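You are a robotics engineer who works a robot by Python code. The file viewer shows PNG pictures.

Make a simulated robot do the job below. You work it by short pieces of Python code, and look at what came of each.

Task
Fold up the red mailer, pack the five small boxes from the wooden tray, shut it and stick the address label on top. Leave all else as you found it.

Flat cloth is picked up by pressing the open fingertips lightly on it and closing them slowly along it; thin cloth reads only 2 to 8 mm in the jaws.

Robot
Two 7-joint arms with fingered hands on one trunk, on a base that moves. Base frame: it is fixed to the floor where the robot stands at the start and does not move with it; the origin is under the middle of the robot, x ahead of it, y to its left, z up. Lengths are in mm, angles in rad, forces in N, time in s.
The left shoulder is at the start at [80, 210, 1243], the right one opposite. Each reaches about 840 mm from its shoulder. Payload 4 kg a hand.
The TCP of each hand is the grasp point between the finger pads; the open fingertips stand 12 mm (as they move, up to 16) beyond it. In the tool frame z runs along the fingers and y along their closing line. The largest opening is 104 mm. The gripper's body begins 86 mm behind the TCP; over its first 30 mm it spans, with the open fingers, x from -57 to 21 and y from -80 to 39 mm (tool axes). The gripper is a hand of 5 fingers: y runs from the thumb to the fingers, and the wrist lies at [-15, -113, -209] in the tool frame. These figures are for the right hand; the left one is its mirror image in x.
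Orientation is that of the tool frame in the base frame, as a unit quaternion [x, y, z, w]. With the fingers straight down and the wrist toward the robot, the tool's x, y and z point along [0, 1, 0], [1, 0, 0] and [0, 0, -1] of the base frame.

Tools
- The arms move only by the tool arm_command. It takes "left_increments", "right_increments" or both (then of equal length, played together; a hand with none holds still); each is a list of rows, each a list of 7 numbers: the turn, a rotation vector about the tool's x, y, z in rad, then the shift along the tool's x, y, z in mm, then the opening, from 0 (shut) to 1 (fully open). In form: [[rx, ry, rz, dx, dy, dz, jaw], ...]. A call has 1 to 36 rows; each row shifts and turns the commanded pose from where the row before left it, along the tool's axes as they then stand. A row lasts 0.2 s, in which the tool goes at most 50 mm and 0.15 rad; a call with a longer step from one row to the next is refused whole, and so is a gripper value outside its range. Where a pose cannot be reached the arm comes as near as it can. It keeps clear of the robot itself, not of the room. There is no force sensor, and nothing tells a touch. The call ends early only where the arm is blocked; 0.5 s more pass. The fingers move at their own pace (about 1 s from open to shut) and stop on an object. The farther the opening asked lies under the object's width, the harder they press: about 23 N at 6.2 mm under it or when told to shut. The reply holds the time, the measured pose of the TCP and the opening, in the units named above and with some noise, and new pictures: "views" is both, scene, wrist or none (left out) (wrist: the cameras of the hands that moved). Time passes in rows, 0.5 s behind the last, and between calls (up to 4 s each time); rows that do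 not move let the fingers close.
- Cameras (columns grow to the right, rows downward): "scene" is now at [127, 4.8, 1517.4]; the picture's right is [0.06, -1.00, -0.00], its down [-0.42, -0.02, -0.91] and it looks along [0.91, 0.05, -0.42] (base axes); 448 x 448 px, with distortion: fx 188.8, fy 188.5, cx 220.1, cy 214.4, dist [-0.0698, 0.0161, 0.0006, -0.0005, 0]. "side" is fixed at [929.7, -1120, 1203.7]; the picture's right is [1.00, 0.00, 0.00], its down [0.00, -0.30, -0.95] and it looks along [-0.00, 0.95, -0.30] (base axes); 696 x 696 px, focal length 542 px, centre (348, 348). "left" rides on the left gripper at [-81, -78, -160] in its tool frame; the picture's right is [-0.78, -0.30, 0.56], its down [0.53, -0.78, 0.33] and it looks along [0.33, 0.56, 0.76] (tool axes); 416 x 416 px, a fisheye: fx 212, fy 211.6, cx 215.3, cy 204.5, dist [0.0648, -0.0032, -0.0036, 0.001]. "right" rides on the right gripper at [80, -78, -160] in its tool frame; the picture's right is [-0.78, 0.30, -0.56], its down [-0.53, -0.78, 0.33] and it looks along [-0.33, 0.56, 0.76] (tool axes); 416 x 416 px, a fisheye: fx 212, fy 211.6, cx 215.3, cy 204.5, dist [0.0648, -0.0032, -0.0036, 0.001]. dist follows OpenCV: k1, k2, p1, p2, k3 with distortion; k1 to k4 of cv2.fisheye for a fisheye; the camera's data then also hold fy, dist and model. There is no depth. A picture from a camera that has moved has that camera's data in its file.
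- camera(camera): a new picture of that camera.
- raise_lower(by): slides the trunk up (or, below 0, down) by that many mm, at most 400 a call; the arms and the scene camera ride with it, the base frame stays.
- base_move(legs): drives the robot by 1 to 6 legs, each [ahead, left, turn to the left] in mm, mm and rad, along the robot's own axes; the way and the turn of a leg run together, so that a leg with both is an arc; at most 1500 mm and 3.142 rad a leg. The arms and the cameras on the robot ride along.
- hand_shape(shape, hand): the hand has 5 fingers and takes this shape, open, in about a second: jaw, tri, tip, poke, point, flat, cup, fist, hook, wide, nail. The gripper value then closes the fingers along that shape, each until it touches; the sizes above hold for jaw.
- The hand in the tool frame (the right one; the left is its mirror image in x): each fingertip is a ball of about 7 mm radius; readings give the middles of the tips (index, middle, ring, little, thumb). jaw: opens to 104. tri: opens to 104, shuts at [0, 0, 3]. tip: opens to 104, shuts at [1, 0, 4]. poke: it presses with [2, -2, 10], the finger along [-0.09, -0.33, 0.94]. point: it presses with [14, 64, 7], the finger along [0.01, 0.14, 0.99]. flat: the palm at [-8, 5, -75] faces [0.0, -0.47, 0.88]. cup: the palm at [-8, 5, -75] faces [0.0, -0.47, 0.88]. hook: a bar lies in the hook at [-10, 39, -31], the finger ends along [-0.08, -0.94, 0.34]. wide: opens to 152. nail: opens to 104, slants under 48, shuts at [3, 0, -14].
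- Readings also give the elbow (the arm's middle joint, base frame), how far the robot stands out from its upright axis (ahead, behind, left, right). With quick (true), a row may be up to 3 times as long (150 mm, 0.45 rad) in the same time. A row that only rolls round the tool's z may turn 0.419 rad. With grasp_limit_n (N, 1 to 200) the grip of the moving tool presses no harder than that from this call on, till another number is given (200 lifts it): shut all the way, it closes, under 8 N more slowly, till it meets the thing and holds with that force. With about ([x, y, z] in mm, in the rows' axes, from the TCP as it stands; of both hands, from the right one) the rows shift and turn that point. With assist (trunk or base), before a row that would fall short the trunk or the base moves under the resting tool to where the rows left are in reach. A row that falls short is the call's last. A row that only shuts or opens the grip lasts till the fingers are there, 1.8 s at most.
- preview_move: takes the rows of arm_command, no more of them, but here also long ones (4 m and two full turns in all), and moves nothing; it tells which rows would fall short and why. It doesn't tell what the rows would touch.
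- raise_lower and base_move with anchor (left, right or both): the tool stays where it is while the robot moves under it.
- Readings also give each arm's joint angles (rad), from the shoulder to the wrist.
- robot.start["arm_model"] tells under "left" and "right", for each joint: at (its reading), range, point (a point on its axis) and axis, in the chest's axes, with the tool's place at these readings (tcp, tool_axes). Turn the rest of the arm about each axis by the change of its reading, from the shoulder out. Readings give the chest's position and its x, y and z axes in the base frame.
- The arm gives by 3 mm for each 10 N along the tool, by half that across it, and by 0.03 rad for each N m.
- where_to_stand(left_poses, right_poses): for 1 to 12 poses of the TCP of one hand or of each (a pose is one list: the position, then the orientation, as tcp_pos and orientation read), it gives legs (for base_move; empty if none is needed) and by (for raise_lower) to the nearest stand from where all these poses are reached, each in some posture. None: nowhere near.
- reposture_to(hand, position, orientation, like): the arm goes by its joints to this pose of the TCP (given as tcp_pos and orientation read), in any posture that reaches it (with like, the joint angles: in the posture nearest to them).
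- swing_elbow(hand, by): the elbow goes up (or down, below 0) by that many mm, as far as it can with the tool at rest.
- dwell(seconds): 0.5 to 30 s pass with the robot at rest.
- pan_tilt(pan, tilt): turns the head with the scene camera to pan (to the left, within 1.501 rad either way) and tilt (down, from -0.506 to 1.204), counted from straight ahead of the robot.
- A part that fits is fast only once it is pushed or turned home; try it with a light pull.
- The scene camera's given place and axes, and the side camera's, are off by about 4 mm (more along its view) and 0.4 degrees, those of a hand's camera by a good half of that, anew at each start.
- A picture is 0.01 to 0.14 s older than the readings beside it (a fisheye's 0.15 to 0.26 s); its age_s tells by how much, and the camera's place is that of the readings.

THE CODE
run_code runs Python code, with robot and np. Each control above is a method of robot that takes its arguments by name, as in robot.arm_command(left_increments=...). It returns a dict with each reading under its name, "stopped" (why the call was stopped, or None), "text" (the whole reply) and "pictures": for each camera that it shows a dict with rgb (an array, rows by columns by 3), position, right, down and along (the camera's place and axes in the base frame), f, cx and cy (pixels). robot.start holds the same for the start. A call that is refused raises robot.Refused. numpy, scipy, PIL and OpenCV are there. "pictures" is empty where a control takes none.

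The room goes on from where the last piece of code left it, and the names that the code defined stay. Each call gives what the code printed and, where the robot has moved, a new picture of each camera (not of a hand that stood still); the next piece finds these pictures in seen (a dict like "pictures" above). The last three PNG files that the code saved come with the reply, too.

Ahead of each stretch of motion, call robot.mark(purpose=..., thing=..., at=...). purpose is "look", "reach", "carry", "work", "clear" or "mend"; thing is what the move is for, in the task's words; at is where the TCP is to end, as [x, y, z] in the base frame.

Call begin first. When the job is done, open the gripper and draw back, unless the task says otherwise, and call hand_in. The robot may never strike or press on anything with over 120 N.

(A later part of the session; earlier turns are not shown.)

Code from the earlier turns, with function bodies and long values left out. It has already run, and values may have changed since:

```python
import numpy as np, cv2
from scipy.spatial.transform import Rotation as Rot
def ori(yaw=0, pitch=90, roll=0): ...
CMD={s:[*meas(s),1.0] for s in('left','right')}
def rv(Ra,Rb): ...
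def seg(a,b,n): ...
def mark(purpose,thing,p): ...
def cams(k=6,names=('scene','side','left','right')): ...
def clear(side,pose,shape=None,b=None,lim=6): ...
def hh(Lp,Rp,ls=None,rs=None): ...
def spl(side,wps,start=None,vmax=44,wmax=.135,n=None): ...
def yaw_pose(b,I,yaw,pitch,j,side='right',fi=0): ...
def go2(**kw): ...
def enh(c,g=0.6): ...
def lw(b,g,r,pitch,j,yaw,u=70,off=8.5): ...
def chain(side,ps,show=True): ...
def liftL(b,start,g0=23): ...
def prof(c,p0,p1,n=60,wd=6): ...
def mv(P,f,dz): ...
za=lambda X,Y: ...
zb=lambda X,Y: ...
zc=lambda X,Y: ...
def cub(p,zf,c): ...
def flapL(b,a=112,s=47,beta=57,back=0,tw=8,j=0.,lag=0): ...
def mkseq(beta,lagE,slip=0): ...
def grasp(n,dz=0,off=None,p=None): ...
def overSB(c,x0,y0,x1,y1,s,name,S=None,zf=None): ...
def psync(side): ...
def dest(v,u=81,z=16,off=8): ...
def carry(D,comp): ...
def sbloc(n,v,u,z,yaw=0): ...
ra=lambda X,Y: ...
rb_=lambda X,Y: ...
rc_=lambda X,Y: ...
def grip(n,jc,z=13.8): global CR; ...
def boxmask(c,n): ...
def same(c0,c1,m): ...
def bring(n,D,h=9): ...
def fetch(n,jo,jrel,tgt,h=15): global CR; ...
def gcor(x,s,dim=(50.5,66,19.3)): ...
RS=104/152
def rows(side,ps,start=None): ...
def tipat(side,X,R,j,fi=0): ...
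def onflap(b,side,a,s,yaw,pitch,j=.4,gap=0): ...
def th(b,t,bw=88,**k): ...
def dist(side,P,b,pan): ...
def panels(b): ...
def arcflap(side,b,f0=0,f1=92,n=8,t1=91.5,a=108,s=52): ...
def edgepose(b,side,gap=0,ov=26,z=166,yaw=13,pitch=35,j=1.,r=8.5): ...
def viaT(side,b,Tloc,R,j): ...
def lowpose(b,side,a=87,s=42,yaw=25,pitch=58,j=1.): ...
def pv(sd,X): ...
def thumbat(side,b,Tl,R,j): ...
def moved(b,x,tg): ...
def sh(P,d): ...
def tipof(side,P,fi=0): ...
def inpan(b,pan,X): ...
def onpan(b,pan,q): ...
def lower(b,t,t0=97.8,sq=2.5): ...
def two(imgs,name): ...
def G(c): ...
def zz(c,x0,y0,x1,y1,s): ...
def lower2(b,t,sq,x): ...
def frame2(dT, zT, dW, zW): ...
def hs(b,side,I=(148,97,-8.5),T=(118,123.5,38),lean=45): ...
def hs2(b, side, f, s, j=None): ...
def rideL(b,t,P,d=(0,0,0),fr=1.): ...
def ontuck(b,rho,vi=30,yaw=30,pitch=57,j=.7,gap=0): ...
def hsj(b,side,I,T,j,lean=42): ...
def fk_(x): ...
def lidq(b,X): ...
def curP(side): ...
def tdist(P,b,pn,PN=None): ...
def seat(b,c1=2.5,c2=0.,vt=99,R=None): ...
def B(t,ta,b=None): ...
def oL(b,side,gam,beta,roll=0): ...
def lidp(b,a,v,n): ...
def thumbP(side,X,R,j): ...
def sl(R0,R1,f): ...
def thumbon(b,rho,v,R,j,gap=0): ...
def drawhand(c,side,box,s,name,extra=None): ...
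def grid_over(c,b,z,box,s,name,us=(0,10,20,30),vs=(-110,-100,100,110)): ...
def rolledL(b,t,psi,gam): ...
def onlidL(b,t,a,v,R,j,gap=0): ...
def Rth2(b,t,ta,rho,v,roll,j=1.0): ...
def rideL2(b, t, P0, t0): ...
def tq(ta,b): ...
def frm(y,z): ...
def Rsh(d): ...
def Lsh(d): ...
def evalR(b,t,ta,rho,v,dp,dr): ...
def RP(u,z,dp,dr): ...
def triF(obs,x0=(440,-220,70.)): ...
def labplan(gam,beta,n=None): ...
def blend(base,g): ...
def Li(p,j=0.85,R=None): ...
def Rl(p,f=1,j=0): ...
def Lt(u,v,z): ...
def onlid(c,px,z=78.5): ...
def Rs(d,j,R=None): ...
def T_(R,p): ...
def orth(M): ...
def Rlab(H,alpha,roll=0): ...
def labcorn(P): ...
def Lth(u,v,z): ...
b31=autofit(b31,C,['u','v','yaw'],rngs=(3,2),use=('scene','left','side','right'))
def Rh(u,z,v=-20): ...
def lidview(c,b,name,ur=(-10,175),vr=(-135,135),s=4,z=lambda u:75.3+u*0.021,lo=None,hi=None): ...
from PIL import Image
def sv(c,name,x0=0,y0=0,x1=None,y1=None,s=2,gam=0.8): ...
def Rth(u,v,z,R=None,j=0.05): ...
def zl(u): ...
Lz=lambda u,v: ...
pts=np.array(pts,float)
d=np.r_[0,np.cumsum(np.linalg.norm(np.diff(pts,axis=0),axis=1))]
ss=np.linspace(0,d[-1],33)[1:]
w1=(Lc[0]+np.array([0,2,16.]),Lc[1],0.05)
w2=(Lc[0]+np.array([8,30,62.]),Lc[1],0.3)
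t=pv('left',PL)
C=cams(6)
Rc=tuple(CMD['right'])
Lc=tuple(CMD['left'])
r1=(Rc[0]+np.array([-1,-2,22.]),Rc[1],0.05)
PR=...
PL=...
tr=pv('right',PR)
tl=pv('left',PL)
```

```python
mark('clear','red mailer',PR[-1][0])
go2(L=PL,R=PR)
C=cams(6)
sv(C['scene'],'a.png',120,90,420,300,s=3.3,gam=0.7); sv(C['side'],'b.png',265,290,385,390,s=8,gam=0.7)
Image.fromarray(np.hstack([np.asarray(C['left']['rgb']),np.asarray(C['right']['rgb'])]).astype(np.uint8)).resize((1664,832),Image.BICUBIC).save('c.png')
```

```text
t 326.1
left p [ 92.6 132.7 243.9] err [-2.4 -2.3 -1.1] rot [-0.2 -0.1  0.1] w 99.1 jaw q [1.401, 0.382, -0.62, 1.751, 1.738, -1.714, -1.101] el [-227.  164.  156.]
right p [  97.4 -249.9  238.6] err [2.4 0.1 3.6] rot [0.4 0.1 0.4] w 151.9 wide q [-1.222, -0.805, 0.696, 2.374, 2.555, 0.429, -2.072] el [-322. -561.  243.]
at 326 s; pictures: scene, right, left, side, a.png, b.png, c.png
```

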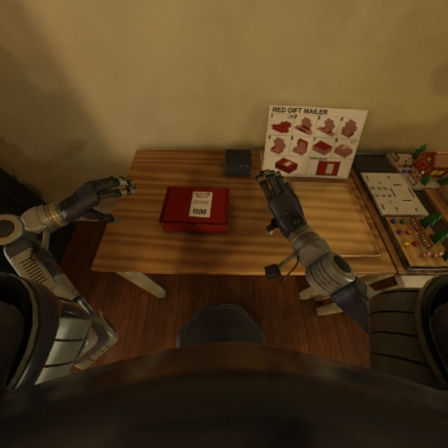

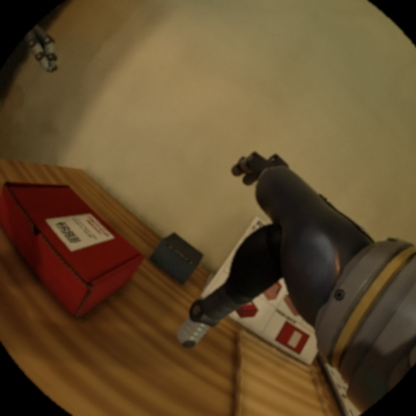

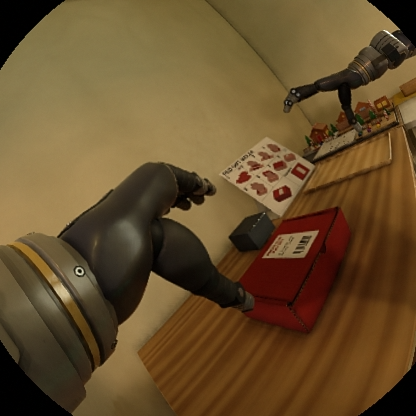

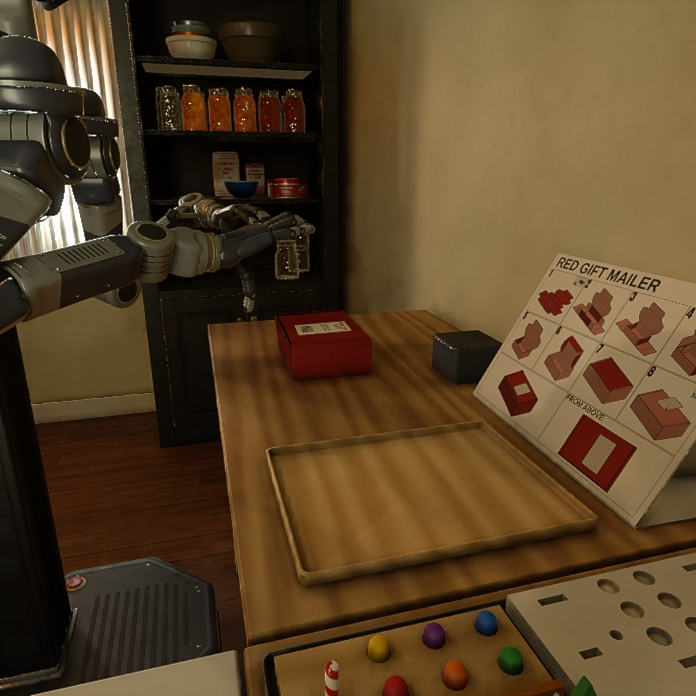

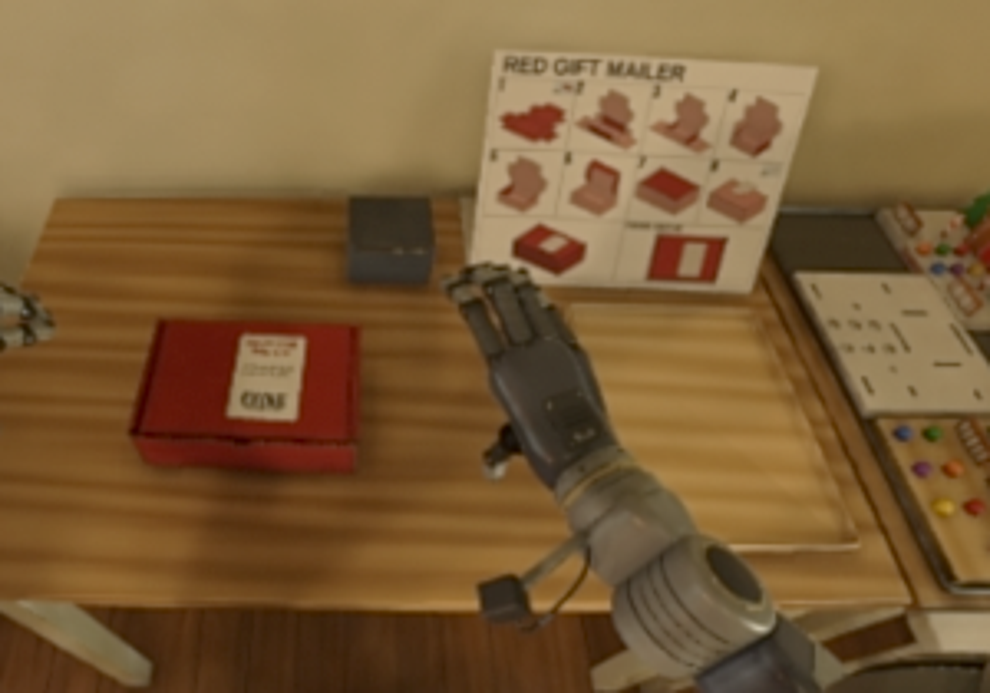

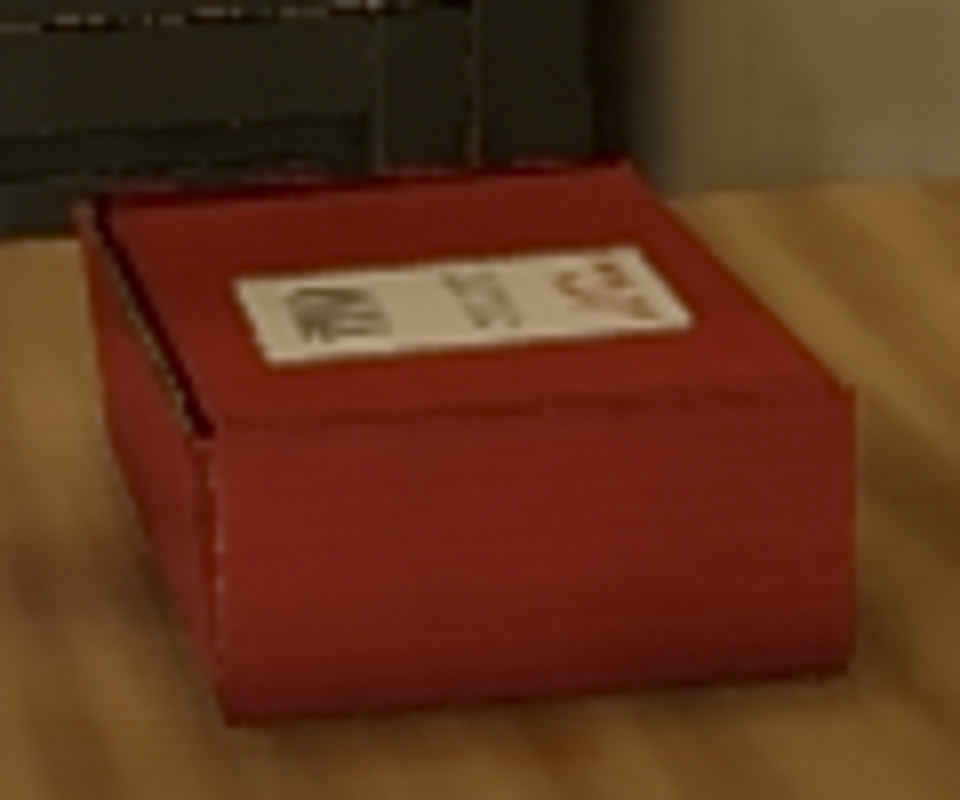

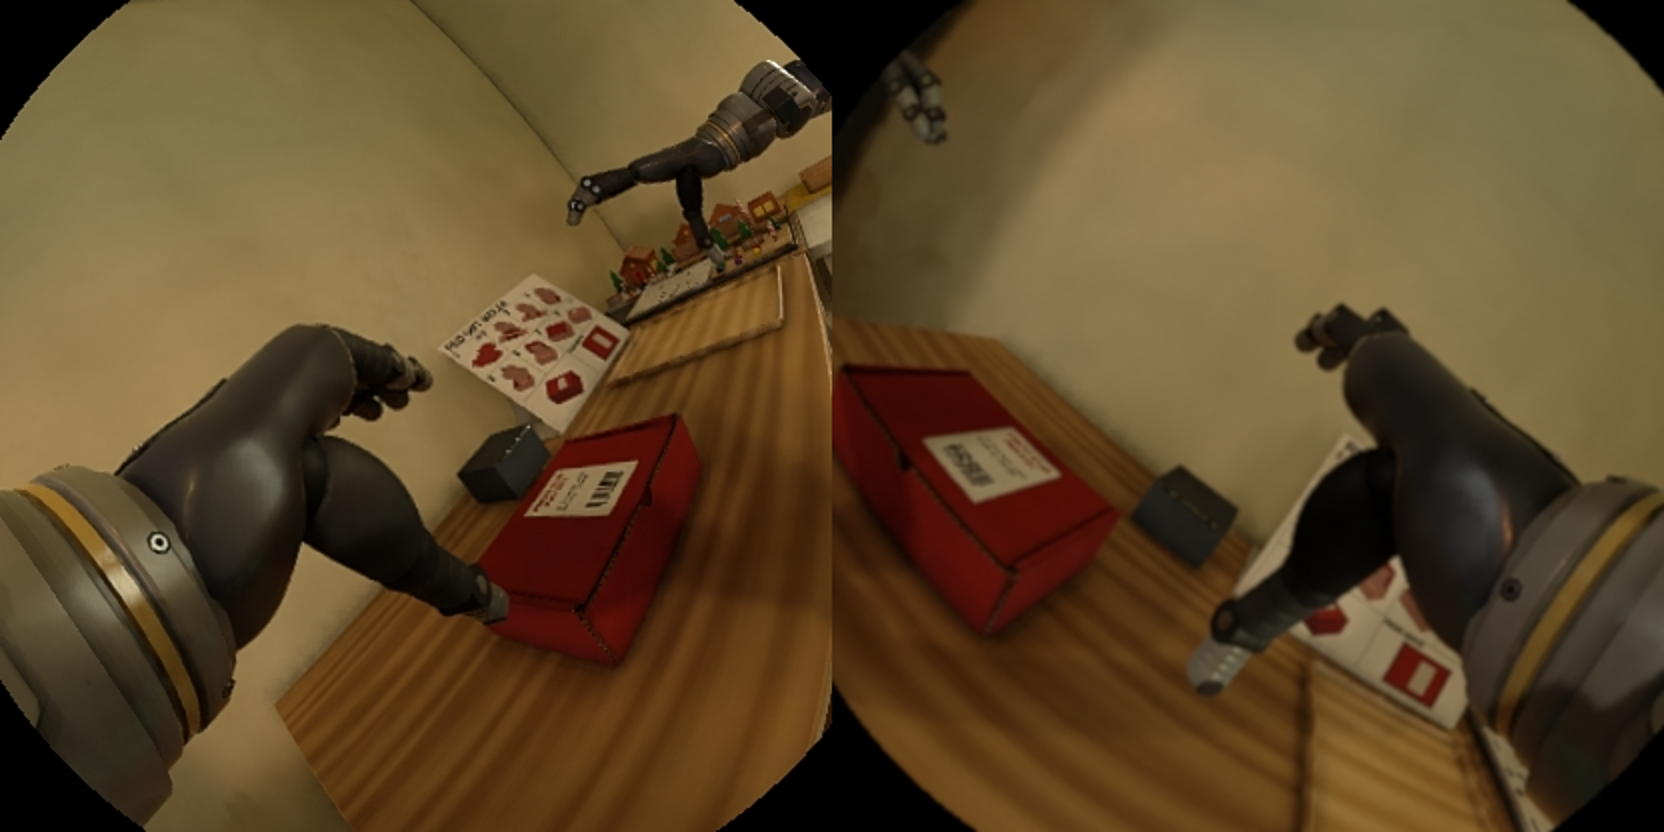

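```python
s0=np.asarray(robot.start['pictures']['side']['rgb']).astype(float); s1=np.asarray(C['side']['rgb']).astype(float)
g=np.median(s1.mean(2))/np.median(s0.mean(2))
df=np.clip(np.abs(s1-s0*g)*3,0,255)
Image.fromarray(np.hstack([s0,s1,df]).astype(np.uint8)).save('a.png')
lidview(C['scene'],b31,'b.png')
```

```text
at 326 s; pictures: b.png
```

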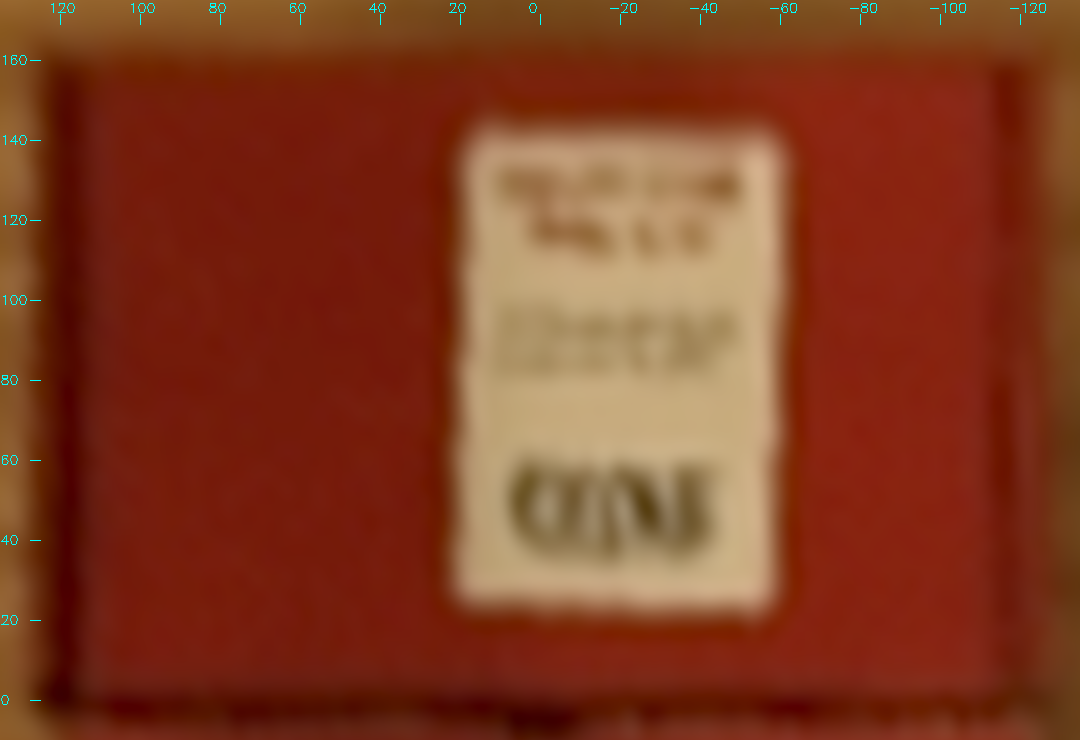

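```python
Image.fromarray(np.hstack([s0,s1]).astype(np.uint8)).save('d1.png')
Image.fromarray(df.astype(np.uint8)).save('d2.png')
```

```text
at 326 s; pictures: d1.png, d2.png
```

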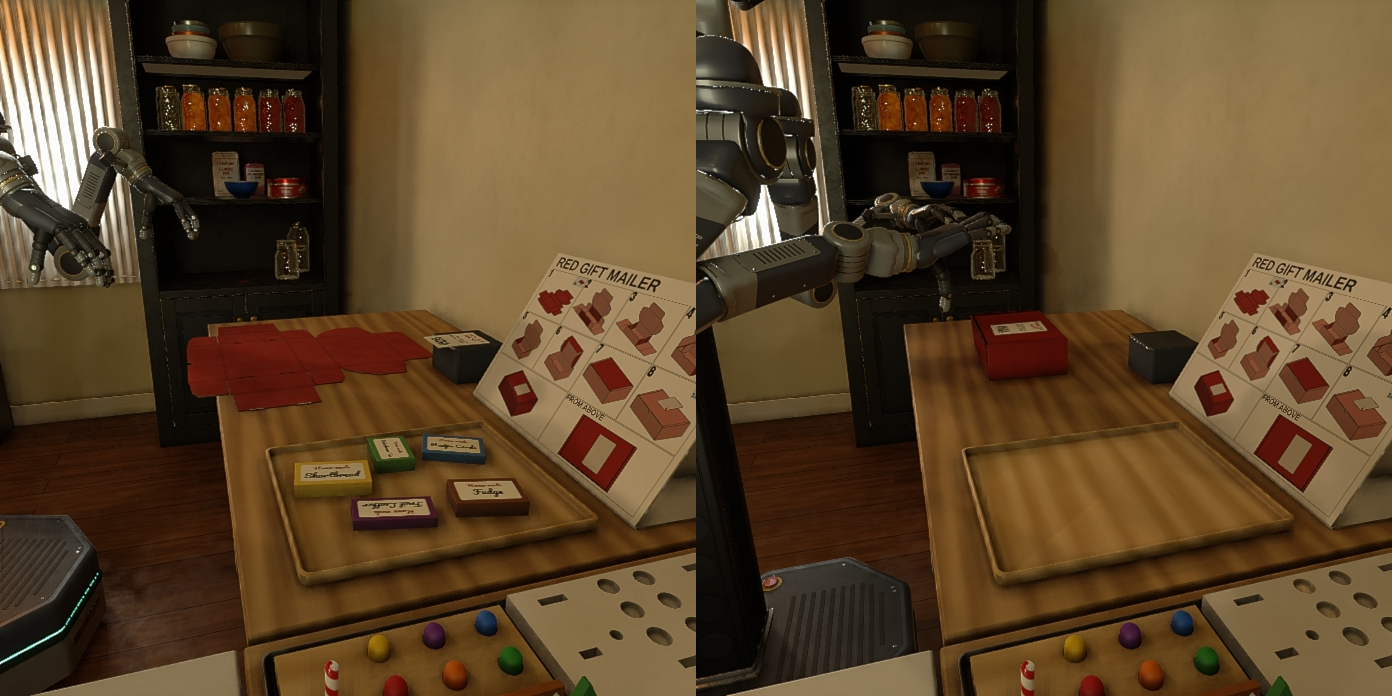

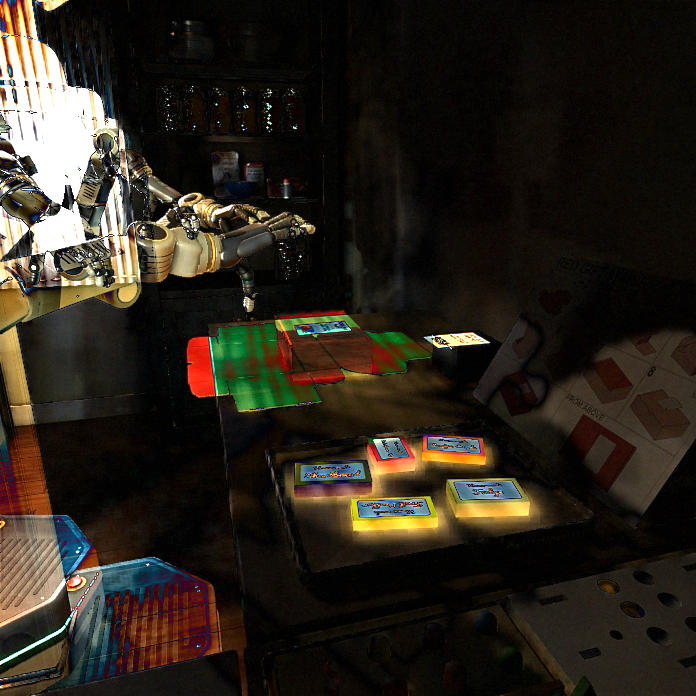

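Request:
hand_in()

```text
Handed in.
```

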